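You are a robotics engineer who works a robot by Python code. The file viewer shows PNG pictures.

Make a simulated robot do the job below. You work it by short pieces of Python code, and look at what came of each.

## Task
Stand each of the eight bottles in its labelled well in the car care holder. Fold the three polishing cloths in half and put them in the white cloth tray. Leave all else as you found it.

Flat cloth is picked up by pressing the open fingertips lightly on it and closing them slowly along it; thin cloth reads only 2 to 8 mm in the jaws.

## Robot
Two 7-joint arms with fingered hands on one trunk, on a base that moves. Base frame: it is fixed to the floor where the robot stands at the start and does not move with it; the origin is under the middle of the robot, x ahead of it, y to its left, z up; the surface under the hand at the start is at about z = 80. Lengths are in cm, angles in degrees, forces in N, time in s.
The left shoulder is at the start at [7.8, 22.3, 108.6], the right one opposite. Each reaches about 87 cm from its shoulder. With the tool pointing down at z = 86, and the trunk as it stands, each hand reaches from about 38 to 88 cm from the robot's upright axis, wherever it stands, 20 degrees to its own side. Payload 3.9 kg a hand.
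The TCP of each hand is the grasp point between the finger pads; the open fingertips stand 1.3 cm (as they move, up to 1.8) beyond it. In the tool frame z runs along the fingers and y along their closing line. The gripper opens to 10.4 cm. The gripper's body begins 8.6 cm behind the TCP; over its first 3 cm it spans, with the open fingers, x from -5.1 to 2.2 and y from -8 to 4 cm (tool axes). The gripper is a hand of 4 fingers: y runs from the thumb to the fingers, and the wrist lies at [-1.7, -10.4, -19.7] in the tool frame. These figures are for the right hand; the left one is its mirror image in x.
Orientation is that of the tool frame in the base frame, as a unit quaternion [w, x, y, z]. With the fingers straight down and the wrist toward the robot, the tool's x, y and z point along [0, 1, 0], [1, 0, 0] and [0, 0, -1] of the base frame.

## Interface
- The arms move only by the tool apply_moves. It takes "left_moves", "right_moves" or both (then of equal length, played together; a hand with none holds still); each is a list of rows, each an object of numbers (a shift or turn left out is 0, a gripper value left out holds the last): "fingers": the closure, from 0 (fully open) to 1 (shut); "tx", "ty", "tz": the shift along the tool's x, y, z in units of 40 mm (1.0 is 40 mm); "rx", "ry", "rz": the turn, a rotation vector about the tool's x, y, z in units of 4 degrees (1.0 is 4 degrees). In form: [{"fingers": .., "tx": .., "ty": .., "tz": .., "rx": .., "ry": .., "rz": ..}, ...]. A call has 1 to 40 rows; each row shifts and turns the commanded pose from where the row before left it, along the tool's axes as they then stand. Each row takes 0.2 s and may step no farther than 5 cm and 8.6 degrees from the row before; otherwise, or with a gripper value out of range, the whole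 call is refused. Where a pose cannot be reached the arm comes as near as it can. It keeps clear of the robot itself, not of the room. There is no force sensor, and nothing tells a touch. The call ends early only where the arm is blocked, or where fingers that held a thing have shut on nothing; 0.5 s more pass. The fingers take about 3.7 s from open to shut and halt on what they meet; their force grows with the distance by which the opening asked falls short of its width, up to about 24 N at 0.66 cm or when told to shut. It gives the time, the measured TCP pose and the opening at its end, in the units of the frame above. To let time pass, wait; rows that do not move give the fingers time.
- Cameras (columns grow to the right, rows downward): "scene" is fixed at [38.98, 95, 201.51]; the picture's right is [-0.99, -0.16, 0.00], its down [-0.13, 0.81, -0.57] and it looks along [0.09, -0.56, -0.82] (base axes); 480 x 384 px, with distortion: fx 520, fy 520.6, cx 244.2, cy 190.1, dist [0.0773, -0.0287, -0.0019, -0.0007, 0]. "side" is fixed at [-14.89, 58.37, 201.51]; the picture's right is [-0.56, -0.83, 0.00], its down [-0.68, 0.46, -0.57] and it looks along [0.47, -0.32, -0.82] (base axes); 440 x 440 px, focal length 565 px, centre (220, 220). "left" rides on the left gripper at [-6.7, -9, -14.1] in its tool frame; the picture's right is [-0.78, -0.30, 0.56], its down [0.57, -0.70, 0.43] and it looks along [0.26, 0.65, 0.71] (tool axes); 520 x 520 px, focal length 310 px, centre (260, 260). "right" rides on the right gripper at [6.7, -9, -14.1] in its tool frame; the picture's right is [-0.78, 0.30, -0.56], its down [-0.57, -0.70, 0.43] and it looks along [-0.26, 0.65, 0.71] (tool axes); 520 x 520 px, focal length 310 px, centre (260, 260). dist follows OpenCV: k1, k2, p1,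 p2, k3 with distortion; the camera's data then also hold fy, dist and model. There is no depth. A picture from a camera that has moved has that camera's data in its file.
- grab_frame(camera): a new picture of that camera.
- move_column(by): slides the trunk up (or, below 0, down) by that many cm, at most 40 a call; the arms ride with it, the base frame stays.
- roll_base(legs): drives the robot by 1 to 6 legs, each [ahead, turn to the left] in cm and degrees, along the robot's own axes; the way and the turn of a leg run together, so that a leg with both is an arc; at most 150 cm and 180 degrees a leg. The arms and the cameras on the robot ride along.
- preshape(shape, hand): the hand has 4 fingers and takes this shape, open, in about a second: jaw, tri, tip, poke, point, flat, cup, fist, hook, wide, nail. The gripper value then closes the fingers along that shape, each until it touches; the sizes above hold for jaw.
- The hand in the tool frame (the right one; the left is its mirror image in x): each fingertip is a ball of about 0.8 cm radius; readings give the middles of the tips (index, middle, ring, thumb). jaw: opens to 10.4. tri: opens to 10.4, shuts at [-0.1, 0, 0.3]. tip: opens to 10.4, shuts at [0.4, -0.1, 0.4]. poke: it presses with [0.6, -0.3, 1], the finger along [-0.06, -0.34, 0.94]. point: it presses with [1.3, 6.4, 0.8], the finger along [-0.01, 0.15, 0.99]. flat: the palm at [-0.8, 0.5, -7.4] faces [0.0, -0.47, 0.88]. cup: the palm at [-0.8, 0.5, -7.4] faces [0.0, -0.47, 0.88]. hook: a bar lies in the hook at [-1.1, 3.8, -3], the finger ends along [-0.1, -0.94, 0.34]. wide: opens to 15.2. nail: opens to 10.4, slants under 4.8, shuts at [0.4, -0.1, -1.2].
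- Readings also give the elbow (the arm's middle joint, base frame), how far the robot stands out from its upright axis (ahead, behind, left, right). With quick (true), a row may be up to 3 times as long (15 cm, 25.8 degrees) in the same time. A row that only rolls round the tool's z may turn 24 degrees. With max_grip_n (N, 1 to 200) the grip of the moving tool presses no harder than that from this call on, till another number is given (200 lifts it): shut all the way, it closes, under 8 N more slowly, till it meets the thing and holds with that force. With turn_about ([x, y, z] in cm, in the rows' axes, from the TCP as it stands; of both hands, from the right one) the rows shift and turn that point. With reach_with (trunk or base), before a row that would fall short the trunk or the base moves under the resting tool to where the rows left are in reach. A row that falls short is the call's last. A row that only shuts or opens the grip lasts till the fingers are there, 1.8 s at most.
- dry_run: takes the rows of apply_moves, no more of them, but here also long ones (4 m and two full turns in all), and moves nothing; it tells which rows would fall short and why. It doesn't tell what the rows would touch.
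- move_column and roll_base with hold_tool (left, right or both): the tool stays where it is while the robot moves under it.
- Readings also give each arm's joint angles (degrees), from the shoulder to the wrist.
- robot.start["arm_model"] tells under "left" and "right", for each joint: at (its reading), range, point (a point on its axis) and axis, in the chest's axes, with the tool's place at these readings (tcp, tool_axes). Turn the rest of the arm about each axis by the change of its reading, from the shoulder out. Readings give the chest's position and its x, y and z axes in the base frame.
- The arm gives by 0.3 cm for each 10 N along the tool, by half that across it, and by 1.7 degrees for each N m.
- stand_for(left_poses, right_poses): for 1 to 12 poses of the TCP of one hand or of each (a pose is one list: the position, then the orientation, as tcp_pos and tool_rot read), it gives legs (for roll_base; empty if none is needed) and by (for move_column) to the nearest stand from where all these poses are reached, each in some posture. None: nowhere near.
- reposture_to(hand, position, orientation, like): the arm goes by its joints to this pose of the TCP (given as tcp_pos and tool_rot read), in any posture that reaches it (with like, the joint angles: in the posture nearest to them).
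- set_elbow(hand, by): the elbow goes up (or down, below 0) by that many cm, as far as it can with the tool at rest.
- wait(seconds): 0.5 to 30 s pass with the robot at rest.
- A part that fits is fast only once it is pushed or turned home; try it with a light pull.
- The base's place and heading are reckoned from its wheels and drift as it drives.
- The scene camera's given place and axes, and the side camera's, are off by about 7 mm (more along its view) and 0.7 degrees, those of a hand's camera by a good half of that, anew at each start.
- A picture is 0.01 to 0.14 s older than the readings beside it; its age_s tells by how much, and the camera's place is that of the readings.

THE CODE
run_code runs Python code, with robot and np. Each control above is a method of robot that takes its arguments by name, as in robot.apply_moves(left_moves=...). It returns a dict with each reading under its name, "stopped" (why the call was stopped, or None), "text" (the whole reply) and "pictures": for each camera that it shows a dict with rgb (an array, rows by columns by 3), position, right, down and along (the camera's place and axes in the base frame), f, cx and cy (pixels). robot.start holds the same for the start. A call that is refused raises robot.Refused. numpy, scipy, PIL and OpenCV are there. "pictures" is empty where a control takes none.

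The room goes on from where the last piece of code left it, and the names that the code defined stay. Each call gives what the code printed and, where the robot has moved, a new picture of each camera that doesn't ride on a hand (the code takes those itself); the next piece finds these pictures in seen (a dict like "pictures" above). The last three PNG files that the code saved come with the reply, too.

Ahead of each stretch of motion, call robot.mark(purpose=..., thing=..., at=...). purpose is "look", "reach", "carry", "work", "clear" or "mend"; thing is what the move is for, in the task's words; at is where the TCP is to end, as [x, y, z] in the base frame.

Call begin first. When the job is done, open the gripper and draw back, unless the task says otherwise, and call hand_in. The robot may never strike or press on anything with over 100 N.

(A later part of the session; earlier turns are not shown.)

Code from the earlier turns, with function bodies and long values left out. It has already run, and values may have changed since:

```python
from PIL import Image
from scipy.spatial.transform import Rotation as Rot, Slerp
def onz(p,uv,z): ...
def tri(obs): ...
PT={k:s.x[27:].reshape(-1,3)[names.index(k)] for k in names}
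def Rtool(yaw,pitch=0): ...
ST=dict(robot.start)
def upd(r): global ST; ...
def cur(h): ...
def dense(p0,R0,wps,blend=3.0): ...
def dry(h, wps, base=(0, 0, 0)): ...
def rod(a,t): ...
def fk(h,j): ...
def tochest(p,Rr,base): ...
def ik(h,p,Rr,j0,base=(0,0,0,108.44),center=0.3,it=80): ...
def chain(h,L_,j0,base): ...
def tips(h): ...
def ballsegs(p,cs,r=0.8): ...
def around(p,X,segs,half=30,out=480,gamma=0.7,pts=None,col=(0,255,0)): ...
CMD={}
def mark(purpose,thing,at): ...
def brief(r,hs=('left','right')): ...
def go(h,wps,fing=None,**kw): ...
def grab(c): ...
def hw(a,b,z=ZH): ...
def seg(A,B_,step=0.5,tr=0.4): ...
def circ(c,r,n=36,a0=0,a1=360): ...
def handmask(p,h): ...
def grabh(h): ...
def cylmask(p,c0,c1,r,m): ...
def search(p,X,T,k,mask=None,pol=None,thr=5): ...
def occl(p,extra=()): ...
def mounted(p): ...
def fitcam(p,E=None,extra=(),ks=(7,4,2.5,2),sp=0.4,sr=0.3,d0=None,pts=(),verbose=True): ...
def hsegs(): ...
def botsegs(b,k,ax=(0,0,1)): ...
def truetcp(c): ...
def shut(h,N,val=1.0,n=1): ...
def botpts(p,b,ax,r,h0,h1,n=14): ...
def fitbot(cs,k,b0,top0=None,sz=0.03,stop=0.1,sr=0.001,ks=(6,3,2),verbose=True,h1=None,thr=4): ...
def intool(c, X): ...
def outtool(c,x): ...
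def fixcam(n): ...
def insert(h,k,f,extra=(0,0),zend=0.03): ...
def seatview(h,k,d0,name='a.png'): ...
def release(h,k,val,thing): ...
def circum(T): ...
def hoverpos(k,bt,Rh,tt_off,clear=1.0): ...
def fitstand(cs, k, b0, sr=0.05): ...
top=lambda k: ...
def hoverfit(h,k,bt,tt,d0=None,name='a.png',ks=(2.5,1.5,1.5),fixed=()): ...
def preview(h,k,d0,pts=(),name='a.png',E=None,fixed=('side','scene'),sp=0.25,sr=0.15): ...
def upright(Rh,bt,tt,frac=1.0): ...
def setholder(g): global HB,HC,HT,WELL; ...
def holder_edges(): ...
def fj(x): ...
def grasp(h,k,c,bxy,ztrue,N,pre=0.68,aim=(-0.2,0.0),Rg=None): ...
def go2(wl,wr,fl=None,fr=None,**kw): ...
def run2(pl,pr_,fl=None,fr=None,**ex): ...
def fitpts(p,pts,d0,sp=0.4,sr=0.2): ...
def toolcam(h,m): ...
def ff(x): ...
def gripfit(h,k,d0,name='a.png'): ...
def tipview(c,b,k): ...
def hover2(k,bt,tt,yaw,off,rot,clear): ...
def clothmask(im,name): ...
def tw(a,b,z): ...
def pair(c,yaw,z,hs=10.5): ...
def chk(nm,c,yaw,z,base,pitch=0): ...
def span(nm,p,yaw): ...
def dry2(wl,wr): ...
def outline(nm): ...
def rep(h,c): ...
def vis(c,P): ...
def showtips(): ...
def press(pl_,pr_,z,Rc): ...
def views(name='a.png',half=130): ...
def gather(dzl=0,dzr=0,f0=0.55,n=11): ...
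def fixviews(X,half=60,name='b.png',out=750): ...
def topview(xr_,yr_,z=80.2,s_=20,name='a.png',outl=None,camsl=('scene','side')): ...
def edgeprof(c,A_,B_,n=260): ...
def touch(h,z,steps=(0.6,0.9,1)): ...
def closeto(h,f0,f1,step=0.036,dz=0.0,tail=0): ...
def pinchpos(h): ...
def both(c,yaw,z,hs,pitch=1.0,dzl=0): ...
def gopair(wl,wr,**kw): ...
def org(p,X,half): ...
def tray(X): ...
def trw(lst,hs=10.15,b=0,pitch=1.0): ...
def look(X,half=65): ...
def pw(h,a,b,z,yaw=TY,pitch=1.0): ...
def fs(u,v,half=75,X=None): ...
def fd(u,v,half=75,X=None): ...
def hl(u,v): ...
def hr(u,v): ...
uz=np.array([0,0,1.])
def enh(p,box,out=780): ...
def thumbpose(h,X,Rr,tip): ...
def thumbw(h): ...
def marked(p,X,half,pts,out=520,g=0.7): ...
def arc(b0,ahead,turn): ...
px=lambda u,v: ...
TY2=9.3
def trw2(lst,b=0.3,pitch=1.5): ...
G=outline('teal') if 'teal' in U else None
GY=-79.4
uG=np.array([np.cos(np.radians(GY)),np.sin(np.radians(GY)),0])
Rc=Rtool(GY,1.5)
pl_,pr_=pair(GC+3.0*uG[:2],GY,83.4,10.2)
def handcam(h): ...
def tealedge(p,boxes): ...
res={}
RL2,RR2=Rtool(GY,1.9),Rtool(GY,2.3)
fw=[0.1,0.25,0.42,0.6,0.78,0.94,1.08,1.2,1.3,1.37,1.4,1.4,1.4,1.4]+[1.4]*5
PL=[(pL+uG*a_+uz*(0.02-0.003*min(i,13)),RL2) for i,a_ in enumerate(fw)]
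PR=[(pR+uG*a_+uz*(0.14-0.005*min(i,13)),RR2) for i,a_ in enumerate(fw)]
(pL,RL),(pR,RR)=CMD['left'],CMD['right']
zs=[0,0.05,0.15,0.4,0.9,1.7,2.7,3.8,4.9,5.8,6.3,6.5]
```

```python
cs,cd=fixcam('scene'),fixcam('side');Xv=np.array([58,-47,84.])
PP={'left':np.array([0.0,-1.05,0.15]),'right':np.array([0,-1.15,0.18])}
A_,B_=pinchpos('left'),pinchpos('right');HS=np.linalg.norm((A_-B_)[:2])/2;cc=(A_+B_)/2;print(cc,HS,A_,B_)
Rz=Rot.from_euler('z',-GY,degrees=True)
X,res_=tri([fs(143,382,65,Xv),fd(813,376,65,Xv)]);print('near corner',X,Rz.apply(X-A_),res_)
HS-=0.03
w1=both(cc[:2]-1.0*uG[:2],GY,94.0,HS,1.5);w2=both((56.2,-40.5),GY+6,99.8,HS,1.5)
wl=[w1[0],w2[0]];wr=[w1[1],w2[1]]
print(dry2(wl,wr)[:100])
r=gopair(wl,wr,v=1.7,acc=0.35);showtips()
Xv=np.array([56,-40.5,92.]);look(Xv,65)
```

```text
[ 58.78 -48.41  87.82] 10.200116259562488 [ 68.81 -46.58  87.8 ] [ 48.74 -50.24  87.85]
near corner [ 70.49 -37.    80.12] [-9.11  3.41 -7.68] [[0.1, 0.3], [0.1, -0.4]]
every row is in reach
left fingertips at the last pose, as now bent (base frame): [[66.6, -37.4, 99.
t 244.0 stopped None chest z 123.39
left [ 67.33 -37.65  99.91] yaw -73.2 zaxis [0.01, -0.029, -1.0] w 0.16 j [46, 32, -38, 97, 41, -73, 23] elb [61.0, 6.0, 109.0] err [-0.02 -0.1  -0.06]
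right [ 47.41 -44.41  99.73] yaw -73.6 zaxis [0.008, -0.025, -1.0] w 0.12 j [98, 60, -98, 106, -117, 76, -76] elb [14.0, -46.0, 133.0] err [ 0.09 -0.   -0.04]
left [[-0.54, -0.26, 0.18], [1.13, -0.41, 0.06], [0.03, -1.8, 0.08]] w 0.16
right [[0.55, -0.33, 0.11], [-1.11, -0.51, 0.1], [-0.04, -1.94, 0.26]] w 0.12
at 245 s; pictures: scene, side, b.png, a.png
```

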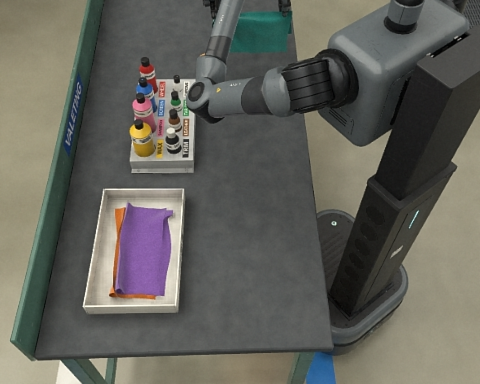

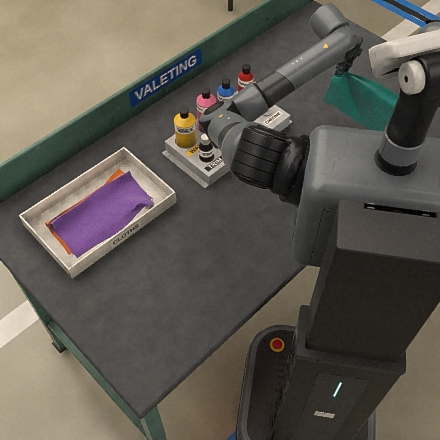

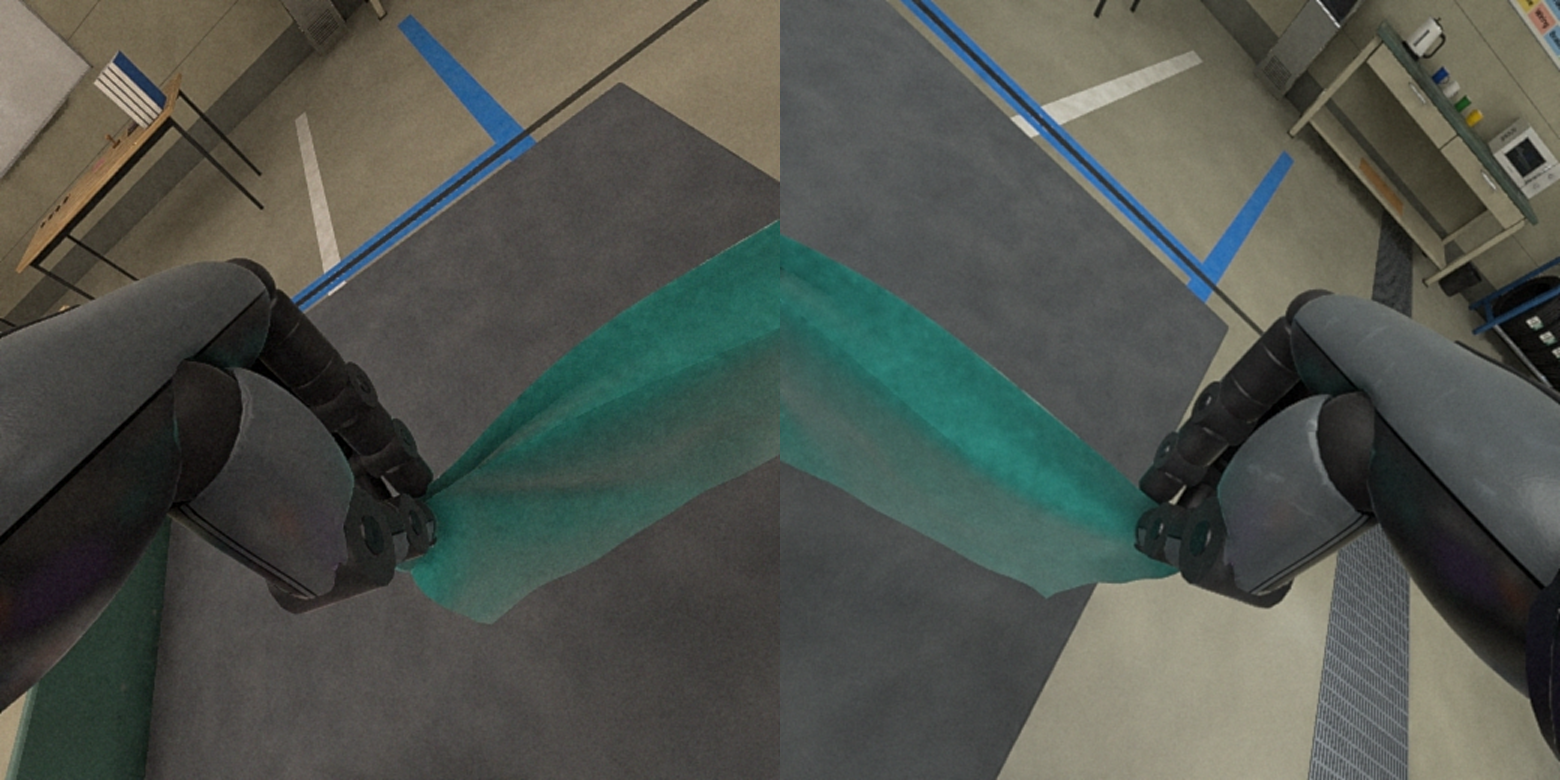

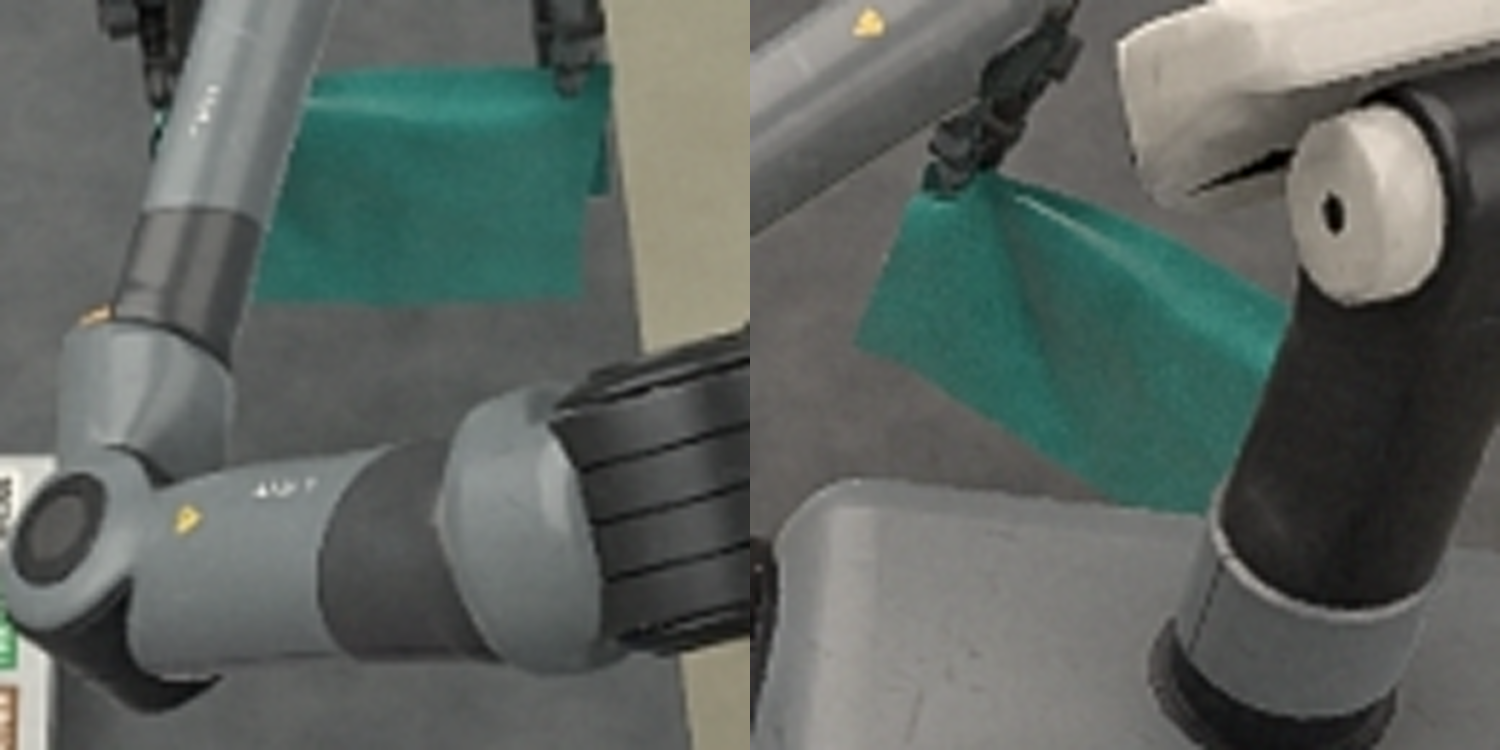

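```python
cs,cd=fixcam('scene'),fixcam('side');cl,cr=handcam('left'),handcam('right')
A_,B_=pinchpos('left'),pinchpos('right');mid=(A_+B_)/2;Rz=Rot.from_euler('z',-(GY+6),degrees=True)
for nm,ob in dict(NL=[hl(492,624),fd(856,347,65,Xv)],NR=[hr(1046,598),fs(579,298,65,Xv)],ridgeR=[hr(1180,572),fs(611,65,65,Xv)]).items():
    X,res_=tri(ob);print(nm,Rz.apply(X-mid),res_)
for dz in(-5,-6,-7,-8,-9,-10,-11): print(dz,'FR',Rz.apply(onz(*fs(608,195,65,Xv),mid[2]+dz)-mid))
Image.fromarray(np.hstack([around(cs,B_-[0,0,6],[],22,750,gamma=0.6),around(cd,A_-[0,0,4],[],22,750,gamma=0.6)])).save('a.png')
Image.fromarray(np.hstack([around(cl,A_,[],80,750,gamma=0.55),around(cr,B_,[],80,750,gamma=0.55)])).save('b.png')
```

```text
NL [ -1.68  13.52 -12.52] [[-0.3, 0.2], [0.1, 0.1]]
NR [ -0.55 -11.9  -15.37] [[-1.1, -0.4], [0.3, -0.1]]
ridgeR [ -1.86 -11.66   0.72] [[10.9, 0.4], [-1.4, 1.3]]
-5 FR [ -4.58 -11.88  -5.  ]
-6 FR [ -3.36 -12.2   -6.  ]
-7 FR [ -2.14 -12.52  -7.  ]
-8 FR [ -0.93 -12.84  -8.  ]
-9 FR [  0.29 -13.15  -9.  ]
-10 FR [  1.51 -13.47 -10.  ]
-11 FR [  2.72 -13.79 -11.  ]
at 245 s; pictures: a.png, b.png
```

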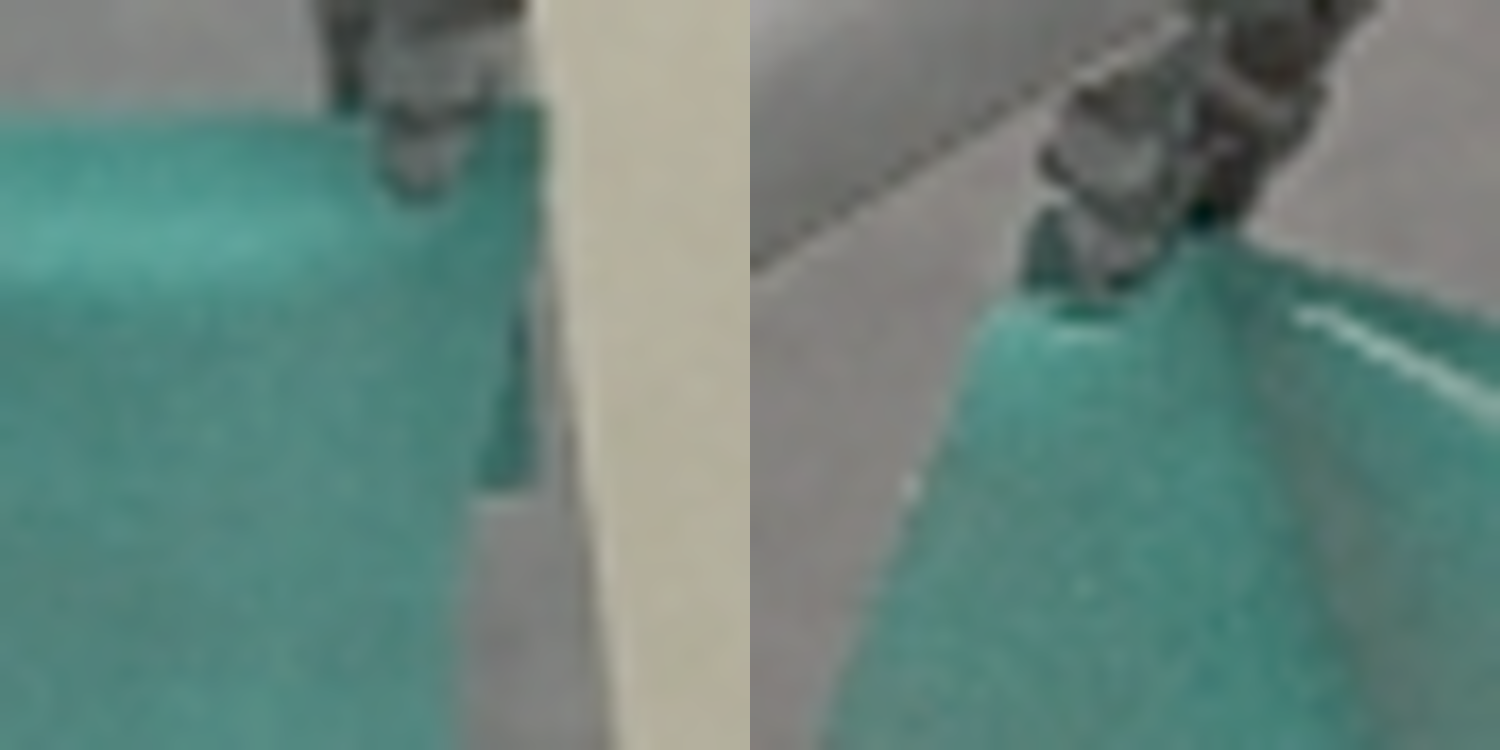

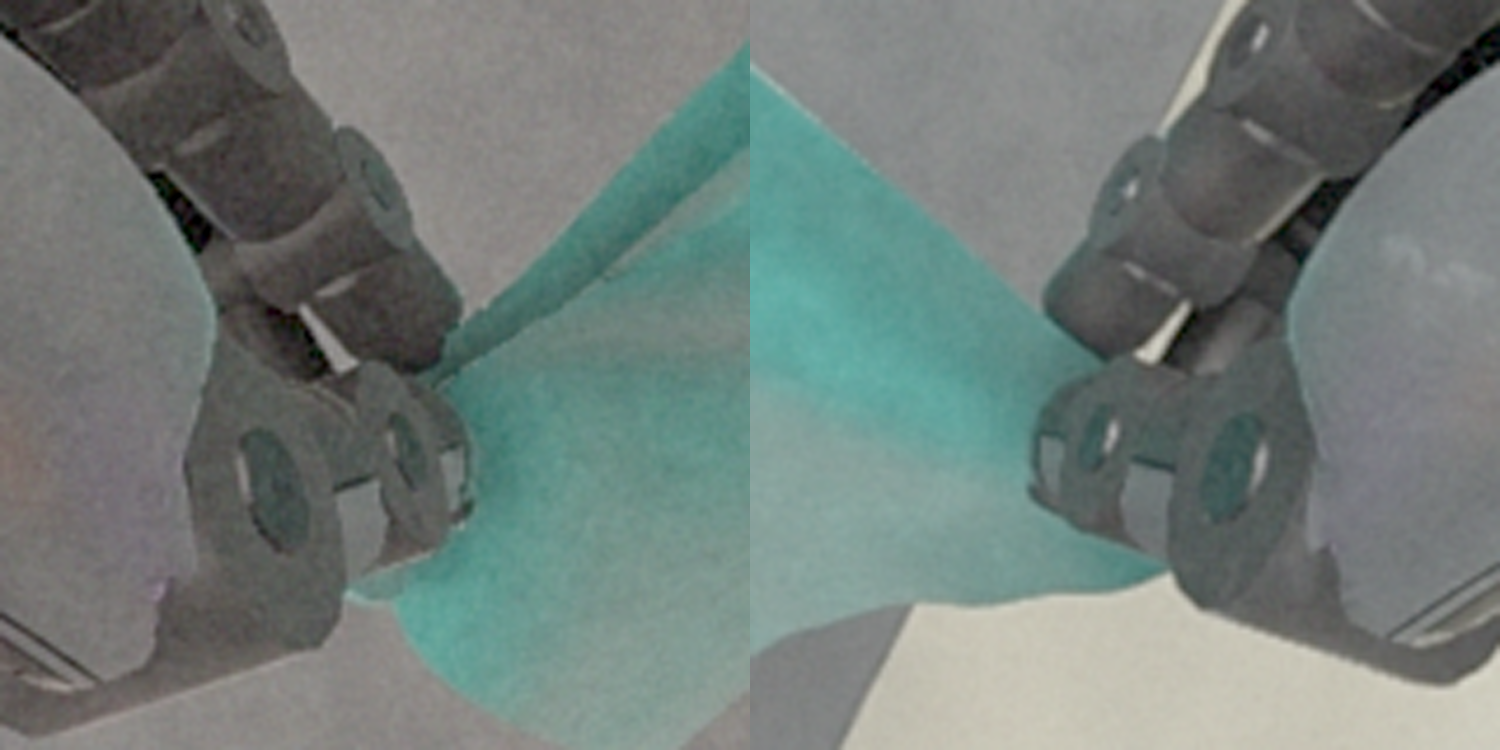

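```python
bx,by,hd=ST['robot x, y, heading']
def relpose(rad,ang,yawrel,zr,dzl):
    t=np.radians(hd+ang);return both((bx+rad*np.cos(t),by+rad*np.sin(t)),hd+yawrel,zr,HS,1.5,dzl)
for rad,ang,yr in((47,4,4),(47.5,6,4),(48,8,7)):
    e=relpose(rad,ang,yr,101.6,-1.5)
    print(rad,ang,yr,dry2([e[0]],[e[1]])[:60].split('\n')[0])
    for h,i in(('left',0),('right',1)):
        j,er,m,el=ik(h,e[i][0],e[i][1],ST[h+'_joint angles'],(bx,by,hd,123.3),center=0.1,it=50);print('  ',h,np.round(j).astype(int).tolist(),round(er,2),np.round(el))
```

```text
47 4 4 every row is in reach
   left [19, 49, -36, 141, 20, -97, 64] 0.0 [ 59.  22. 105.]
   right [100, 65, -95, 121, -119, 63, -96] 0.0 [ 11. -46. 135.]
47.5 6 4 every row is in reach
   left [17, 52, -33, 141, 22, -94, 63] 0.0 [ 59.  23. 106.]
   right [100, 61, -95, 119, -118, 63, -94] 0.0 [ 13. -45. 135.]
48 8 7 every row is in reach
   left [15, 53, -31, 142, 22, -95, 64] 0.0 [ 58.  25. 106.]
   right [100, 59, -94, 116, -118, 62, -97] 0.0 [ 15. -45. 134.]
at 245 s; pictures: scene, side
```

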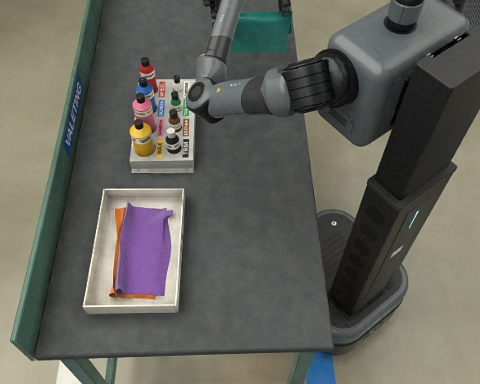

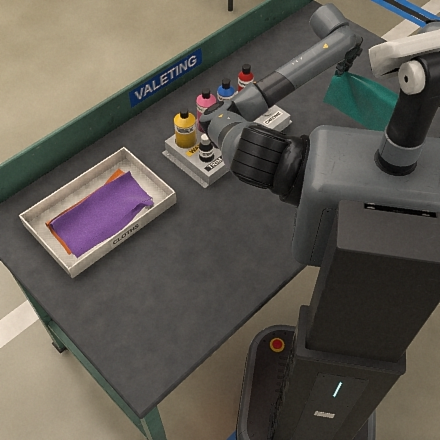

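```python
HS0=HS;HS=HS0-0.03
e=relpose(47.5,4,3,101.6,-1.5);cE=np.array([bx+47.5*np.cos(np.radians(hd+4)),by+47.5*np.sin(np.radians(hd+4))]);yE=hd+3
w=[both(np.array([56.2,-40.5])*(1-t)+cE*t,(GY+6)*(1-t)+yE*t,99.8+1.8*min(1,t*1.5),HS,1.5,-1.5*min(1,t*1.5)) for t in(0.25,0.5,0.75,1)]
r=gopair([x[0] for x in w],[x[1] for x in w],v=2.0,acc=0.35)
if not r['stopped'] and CMD:
    r=upd(robot.roll_base(legs=[[0,64]]));CMD['left']=cur('left');CMD['right']=cur('right');brief(r);print(ST['robot x, y, heading']);showtips()
    Xv=(pinchpos('left')+pinchpos('right'))/2-6*uz;look(Xv,70)
```

```text
t 248.3 stopped None chest z 123.25
left [ 61.45 -18.35 100.23] yaw -40.1 zaxis [0.021, -0.012, -1.0] w 0.16 j [18, 44, -33, 139, 18, -98, 58] elb [57.0, 21.0, 104.0] err [-0.02 -0.05 -0.04]
right [ 47.92 -34.72 101.55] yaw -40.2 zaxis [0.019, -0.018, -1.0] w 0.12 j [100, 64, -95, 120, -118, 63, -94] elb [12.0, -46.0, 135.0] err [ 0.03  0.09 -0.02]
t 251.7 stopped None chest z 123.25
left [ 56.32  33.59 100.29] yaw 22.3 zaxis [0.021, 0.013, -1.0] w 0.16 j [18, 44, -33, 139, 18, -98, 58] elb [20.0, 48.0, 104.0] err [0. 0. 0.]
right [ 64.6   14.01 101.49] yaw 22.2 zaxis [0.024, 0.008, -1.0] w 0.12 j [100, 64, -95, 120, -118, 63, -94] elb [58.0, -23.0, 135.0] err [0. 0. 0.]
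[16.12, 3.67, 19.3]
left [[-0.54, -0.26, 0.18], [1.06, -0.51, 0.12], [-0.07, -1.79, 0.13]] w 0.16
right [[0.55, -0.33, 0.11], [-1.06, -0.51, 0.08], [-0.04, -1.94, 0.26]] w 0.12
at 253 s; pictures: scene, side, b.png, a.png
```

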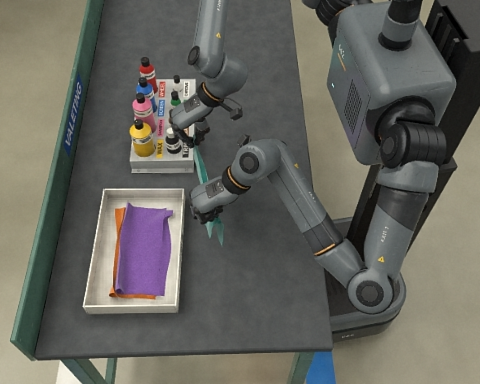

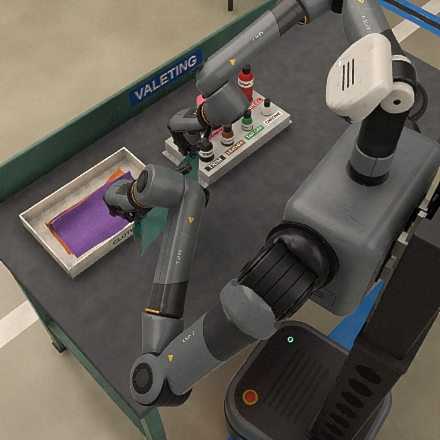

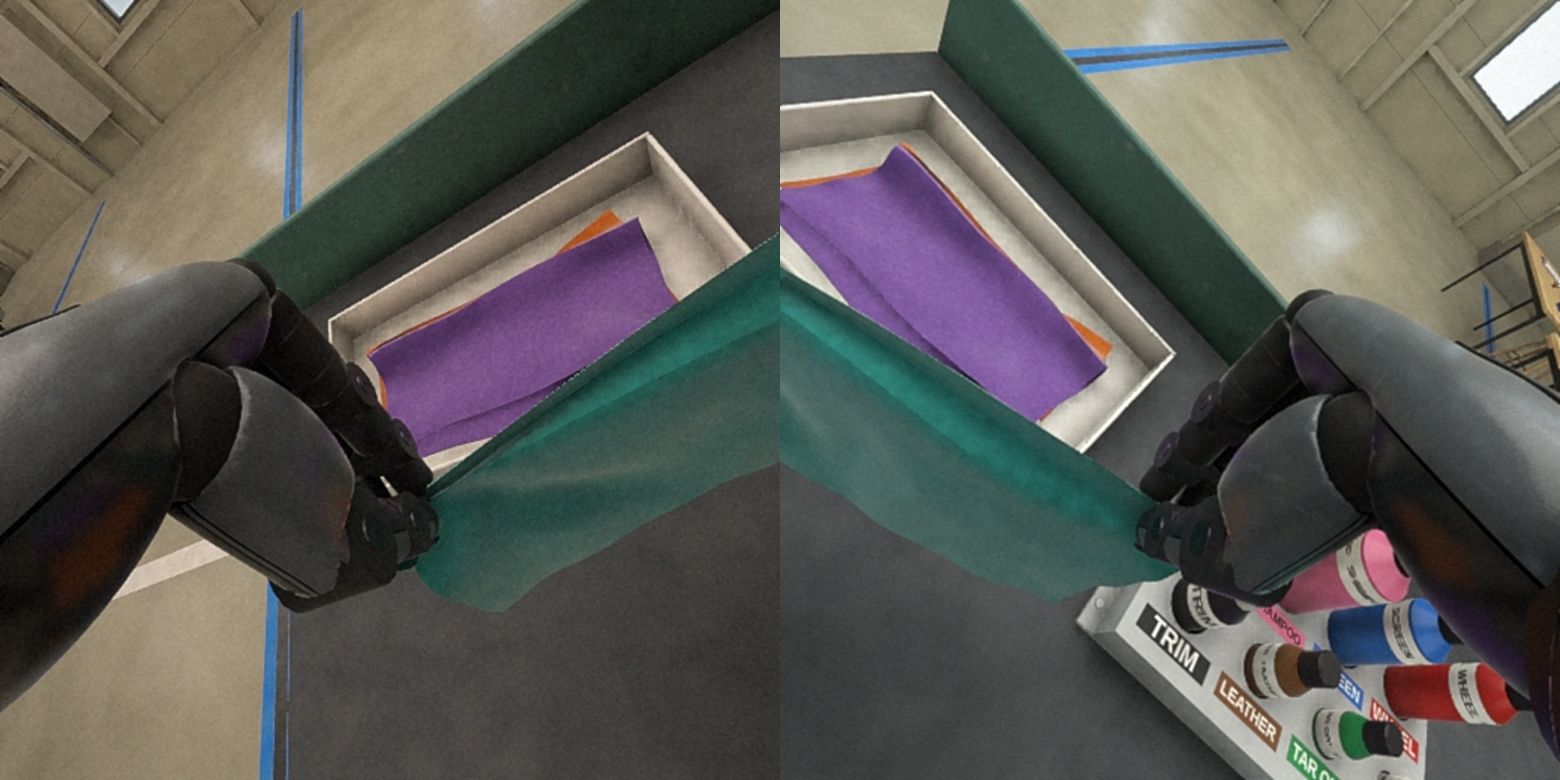

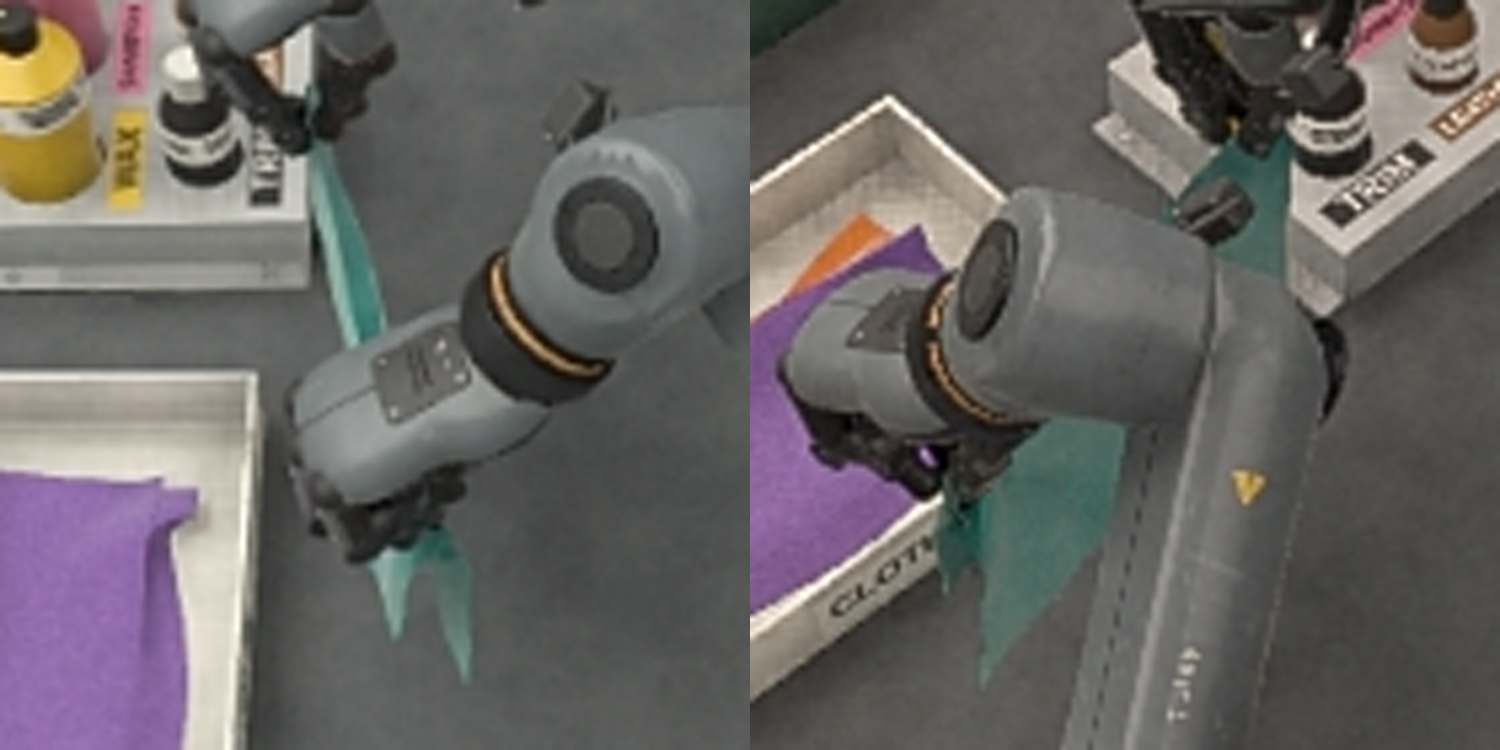

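```python
cs,cd=fixcam('scene'),fixcam('side')
c1=fitpts(mounted(grabh('left')),[(PT['tFR'],px(647,132)),(PT['tFL'],px(330,320))],np.r_[-0.1,-0.1,0.06,-0.7,-0.1,0.2],sp=np.array([.8,.8,.1]),sr=np.array([.12,.12,.5]))
c2=fitpts(mounted(grabh('right')),[(PT['tFR'],px(1175,352)),(PT['tFL'],px(932,92))],np.r_[-0.3,0.3,0.16,-0.15,0,0.3],sp=np.array([.8,.8,.1]),sr=np.array([.12,.12,.5]))
OFF={'left':rep('left',c1),'right':rep('right',c2)};ROTD={'left':c1['d'][3:],'right':c2['d'][3:]};cl,cr=c1,c2
A_,B_=pinchpos('left'),pinchpos('right');print('span',np.linalg.norm(A_-B_),tray(A_),tray(B_))
yw=np.degrees(np.arctan2(-(A_-B_)[0],(A_-B_)[1]));Rz=Rot.from_euler('z',-yw,degrees=True);print(yw)
for nm,ob in dict(NL=[fs(468,686,70,Xv),fd(982,690,70,Xv)],FL=[fs(397,640,70,Xv),fd(946,596,70,Xv)]).items():
    X,res_=tri(ob);print(nm,Rz.apply(X-A_),res_)
for nm,ob in dict(pR=[hl(638,218),hr(1107,370)],pL=[hl(370,356),hr(898,145)],oR=[hl(610,210),hr(1114,346)]).items():
    X,res_=tri(ob);print(nm,tray(X),res_)
Image.fromarray(np.hstack([around(cs,tw(3,11,83),[],22,750,gamma=0.7),around(cs,tw(3,-11,83),[],22,750,gamma=0.7)])).save('a.png')
```

```text
cam [ 0.06 -0.17  0.15 -0.67 -0.18  0.33] res [ 0.3 -0.5 -0.9  0.2]
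cam [-0.47  0.01  0.15 -0.18  0.01  0.46] res [ 0.1 -0.2 -0.1  0.2]
left true tcp [ 56.37  33.3  100.35] true-told [ 0.05 -0.29  0.06] tips [[56.34, 32.7, 100.17], [55.5, 34.08, 100.21], [54.75, 32.55, 100.18]]
right true tcp [ 64.15  14.07 101.64] true-told [-0.45  0.06  0.15] tips [[63.64, 14.45, 101.52], [64.09, 12.89, 101.56], [62.38, 13.29, 101.34]]
span 20.785832006602988 [-19.07   1.55 100.17] [-14.88 -18.77 101.43]
21.75119719259152
NL [ -1.92   2.55 -12.47] [[0.1, 0.3], [0.1, -0.3]]
FL [ 1.    0.91 -9.64] [[-0.0, -0.1], [-0.0, 0.1]]
pR [  5.36 -13.34  81.96] [[1.0, 1.0], [0.6, -1.0]]
pL [ 3.6  11.96 84.68] [[-0.3, -0.3], [-0.2, 0.5]]
oR [  8.61 -12.11  81.39] [[-0.0, -0.0], [-0.0, 0.0]]
at 253 s; pictures: a.png
```

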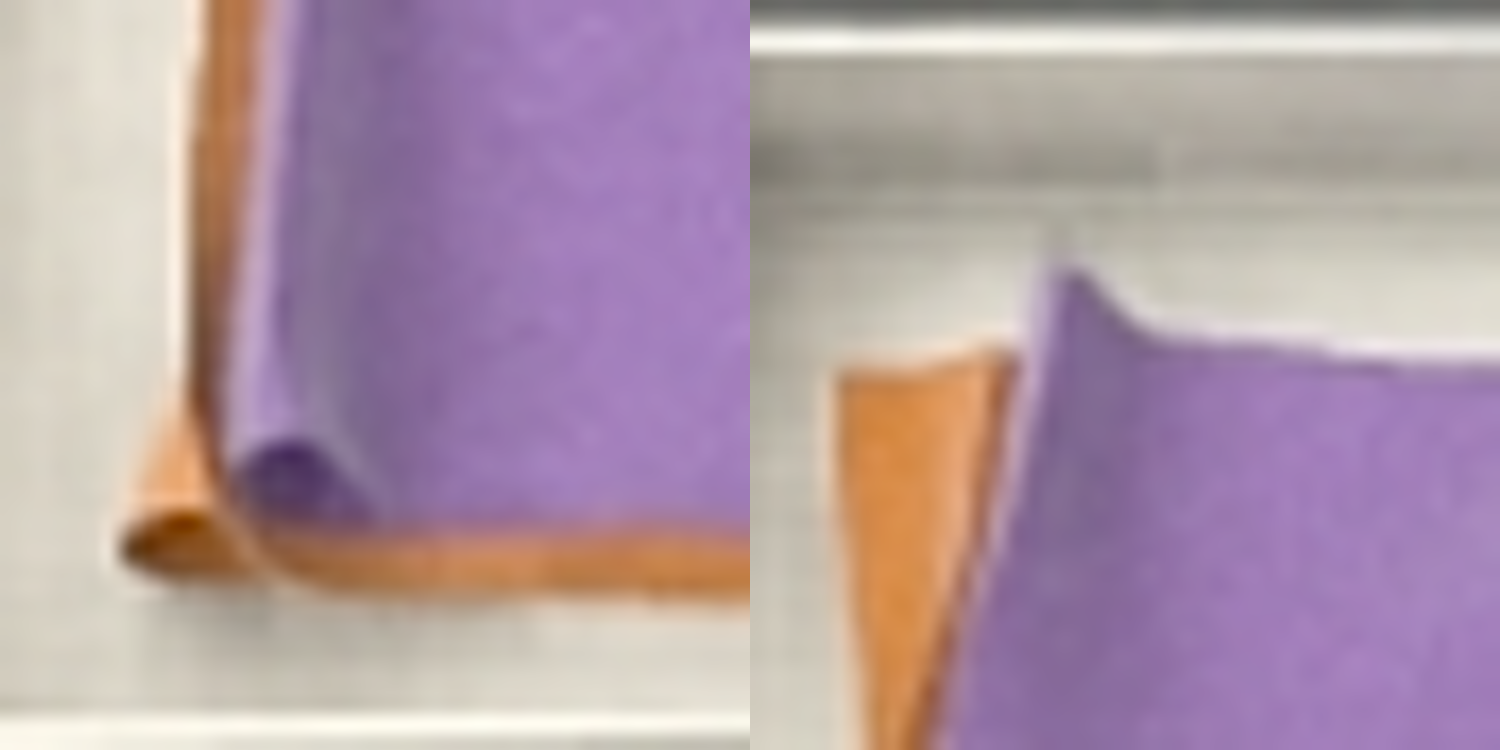

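```python
SP=np.linalg.norm(A_-B_)-0.04
def pr2(al,zl,ar,zr,b=0.7,yaw=TY2,pitch=1.5):
    db=np.sqrt(SP**2-(al-ar)**2-(zl-zr)**2)/2
    return pw('left',al,b+db,zl,yaw,pitch),pw('right',ar,b-db,zr,yaw,pitch)
W=[pr2(-9,100.3,-7.2,101.6,-3.5,15),pr2(3.4,99.9,2.6,101.3,0.6,9),pr2(5.4,98.0,4.3,99.6,0.7,8)]
W2=[pr2(5.2,96.8,4.1,98.4,yaw=8),pr2(3.2,94.9,1.3,95.4,yaw=8),pr2(2.7,94.2,1.4,93.7,yaw=8),pr2(2.5,93.7,2.4,92.3,yaw=8)]
W3=[pr2(0,92.4,-0.4,91.0),pr2(-3,90.5,-3.2,89),pr2(-5,88.1,-4.9,86.9),pr2(-5.7,85.7,-5.4,85.3)]
al_=W+W2+W3;print(dry2([x[0] for x in al_],[x[1] for x in al_])[:100])
mark('carry','teal polishing cloth',W3[-1][0][0])
r=gopair([x[0] for x in W],[x[1] for x in W],v=1.8,acc=0.25)
Xv=tw(2,0,88);look(Xv,75)
```

```text
every row is in reach
left fingertips at the last pose, as now bent (base frame): [[67.6, 44.5, 85.7
t 258.8 stopped None chest z 123.25
left [78.81 47.06 98.17] yaw 7.9 zaxis [0.027, 0.003, -1.0] w 0.16 j [47, 36, -31, 79, 40, -68, 22] elb [34.0, 46.0, 110.0] err [-0.01  0.1   0.05]
right [81.94 26.15 99.6 ] yaw 8.2 zaxis [0.022, 0.004, -1.0] w 0.12 j [94, 32, -91, 62, -111, 62, -109] elb [60.0, -8.0, 128.0] err [-0.01  0.05 -0.06]
at 260 s; pictures: scene, side, b.png, a.png
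```

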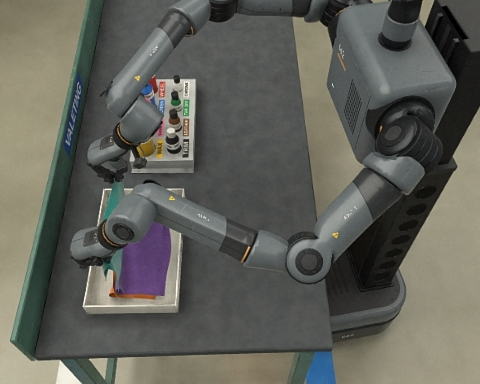

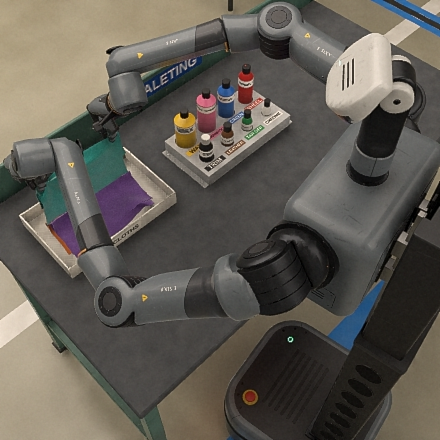

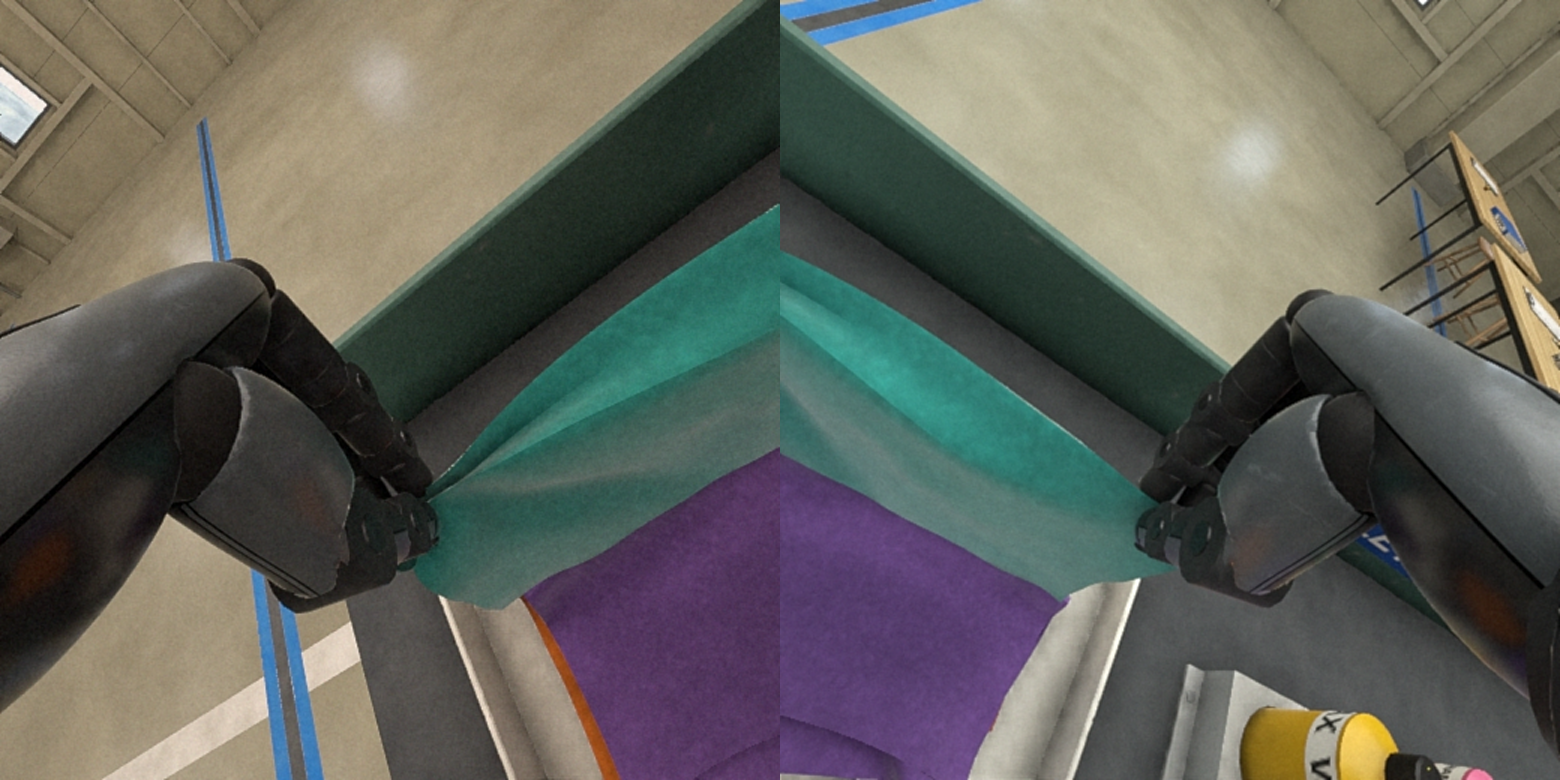

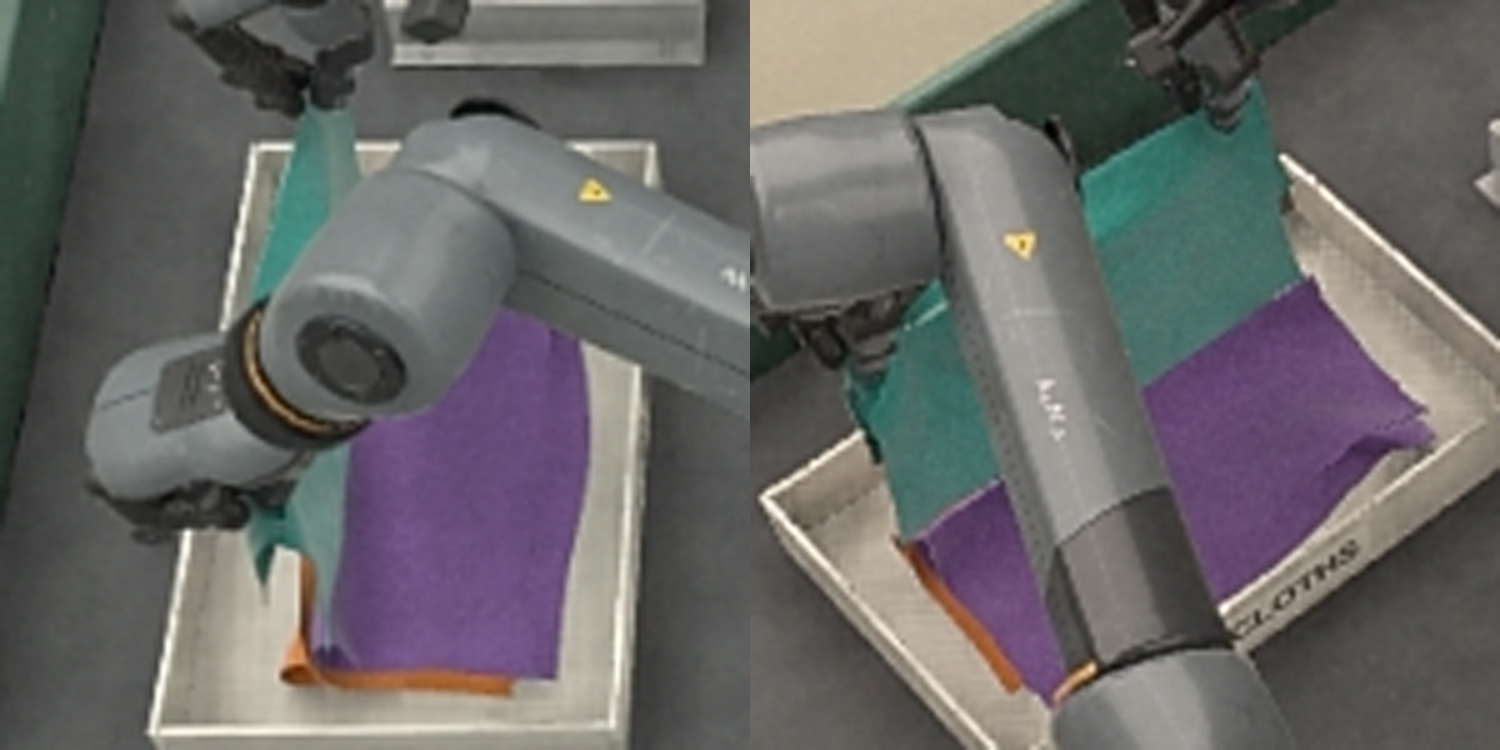

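```python
r=gopair([x[0] for x in W2],[x[1] for x in W2],v=0.9,acc=0.3,smooth=5)
Xv=tw(2,0,87);look(Xv,75)
```

```text
t 263.3 stopped None chest z 123.18
left [75.92 46.6  93.86] yaw 7.8 zaxis [0.024, 0.003, -1.0] w 0.16 j [40, 38, -32, 85, 38, -65, 24] elb [30.0, 47.0, 108.0] err [-0.04  0.13  0.04]
right [80.1  25.8  92.34] yaw 8.2 zaxis [0.022, 0.004, -1.0] w 0.12 j [89, 29, -95, 64, -117, 58, -102] elb [60.0, -7.0, 126.0] err [ 0.01  0.06 -0.02]
at 264 s; pictures: scene, side, b.png, a.png
```

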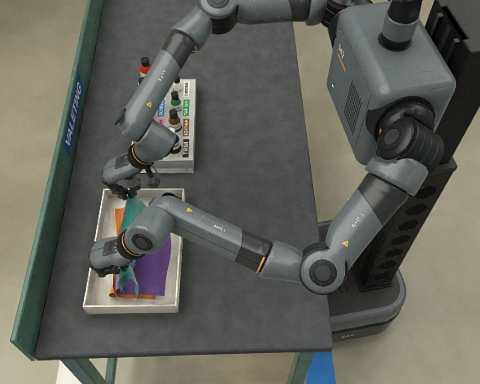

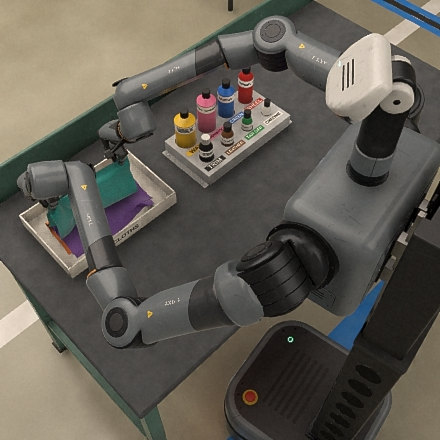

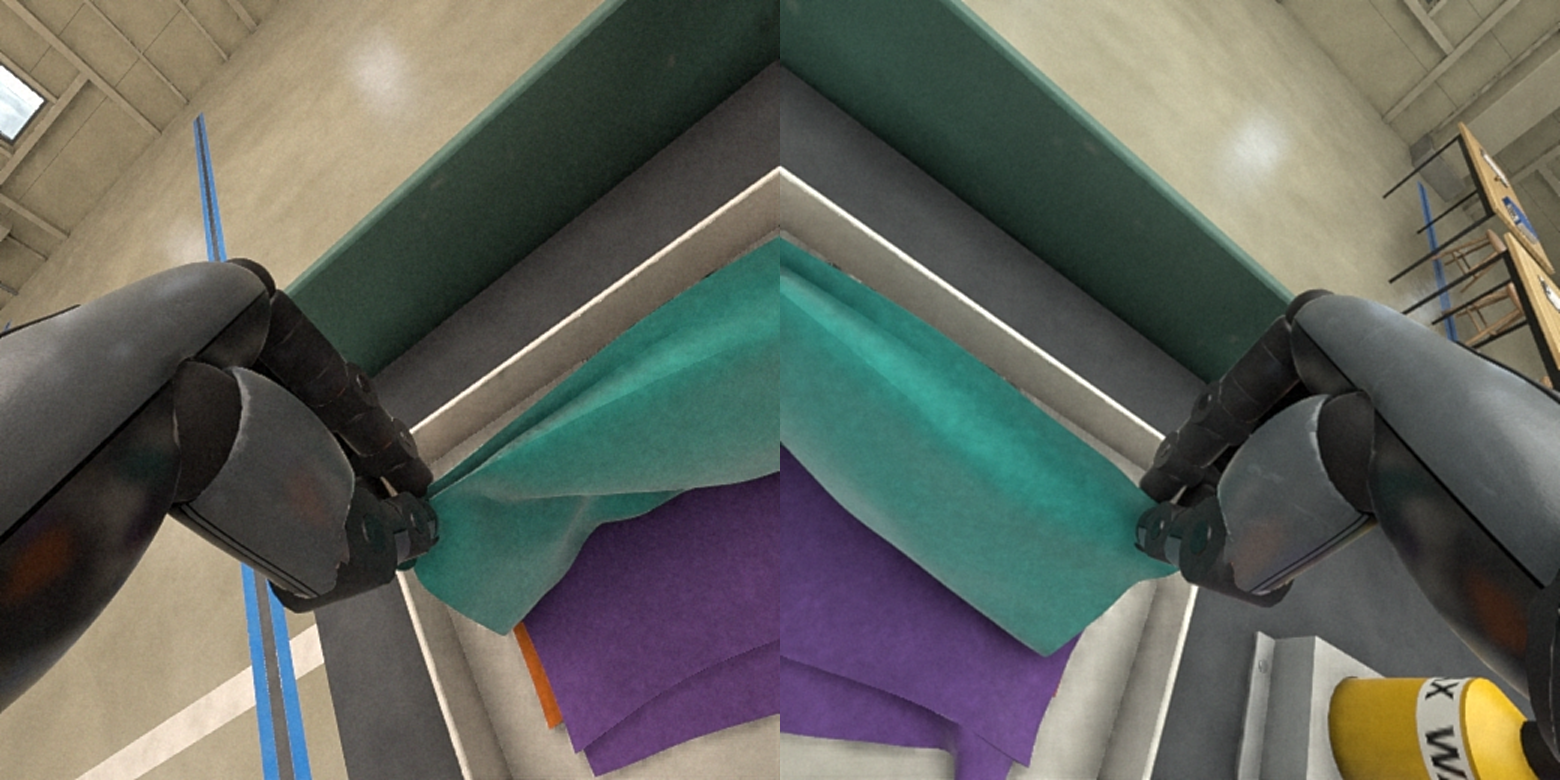

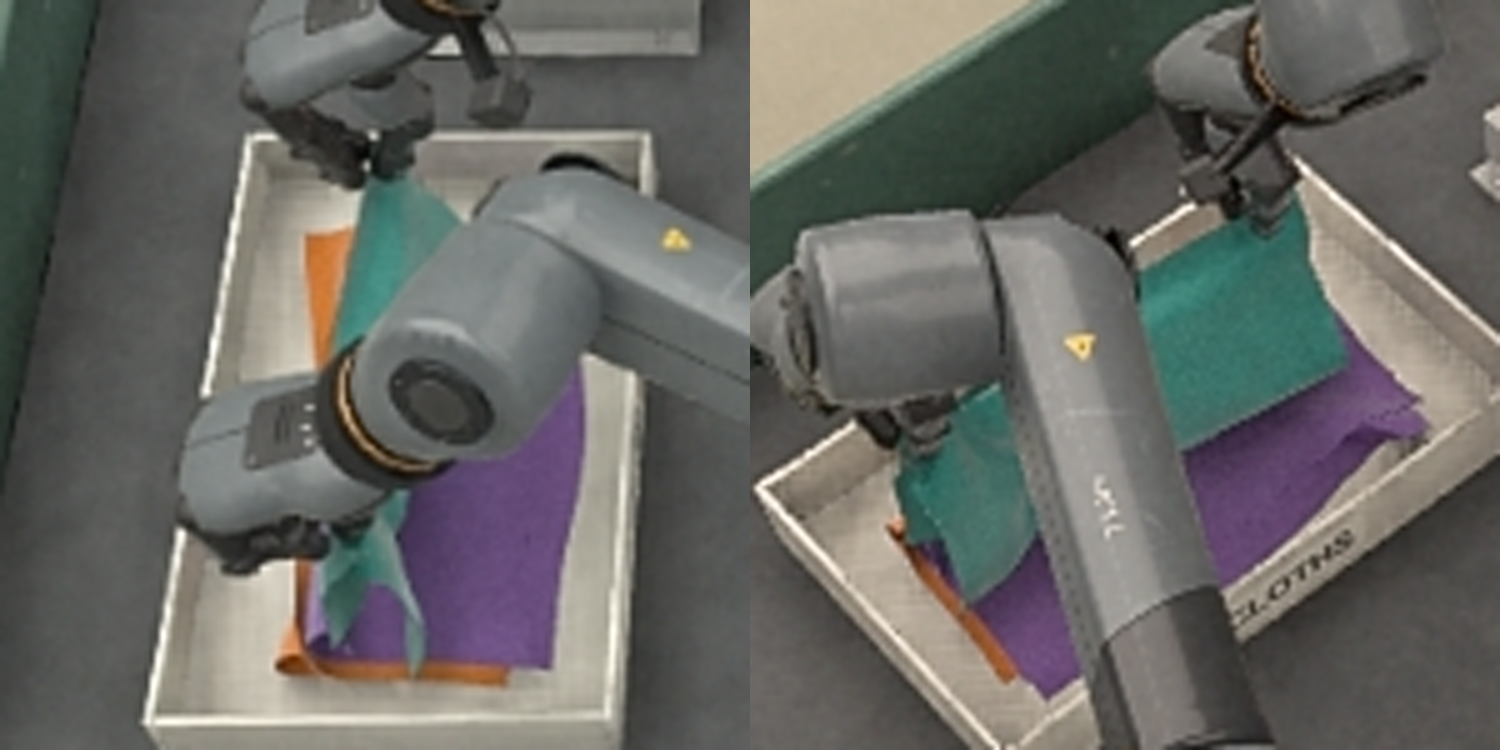

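```python
cs,cd=fixcam('scene'),fixcam('side');cl,cr=handcam('left'),handcam('right')
A_,B_=pinchpos('left'),pinchpos('right');print(tray(A_),tray(B_))
for nm,ob in dict(NL=[fs(415,680,75,Xv),fd(968,607,75,Xv),hl(508,636)],FL=[fs(333,657,75,Xv),fd(909,545,75,Xv)],R=[hr(1045,657),fd(1345,368,75,Xv)],L2=[hl(596,526),fd(1036,535,75,Xv)]).items():
    X,res_=tri(ob);print(nm,tray(X),np.linalg.norm(X-A_).round(1),np.linalg.norm(X-B_).round(1),res_)
Image.fromarray(np.hstack([around(cs,tw(1,10,85),[],25,750,gamma=0.7),around(cd,tw(1,10,85),[],25,750,gamma=0.7)])).save('a.png')
Image.fromarray(np.hstack([around(cl,tw(1,6,85),[],110,750,gamma=0.6),around(cr,tw(-1,-8,85),[],110,750,gamma=0.6)])).save('b.png')
```

```text
[ 2.5  11.05 93.7 ] [ 2.4  -9.65 92.3 ]
NL [-0.29 13.5  82.21] 12.1 25.4 [[0.5, -1.9], [-2.0, 1.6], [1.9, -2.4]]
FL [ 3.53 13.31 84.04] 10.0 24.4 [[-0.2, -0.6], [-0.2, 0.6]]
R [ -1.98 -10.69  82.5 ] 24.9 10.8 [[-4.3, -2.3], [1.0, -0.9]]
L2 [ 2.67  7.19 79.83] 14.4 21.0 [[0.5, 0.1], [-0.2, -0.0]]
at 264 s; pictures: a.png, b.png
```

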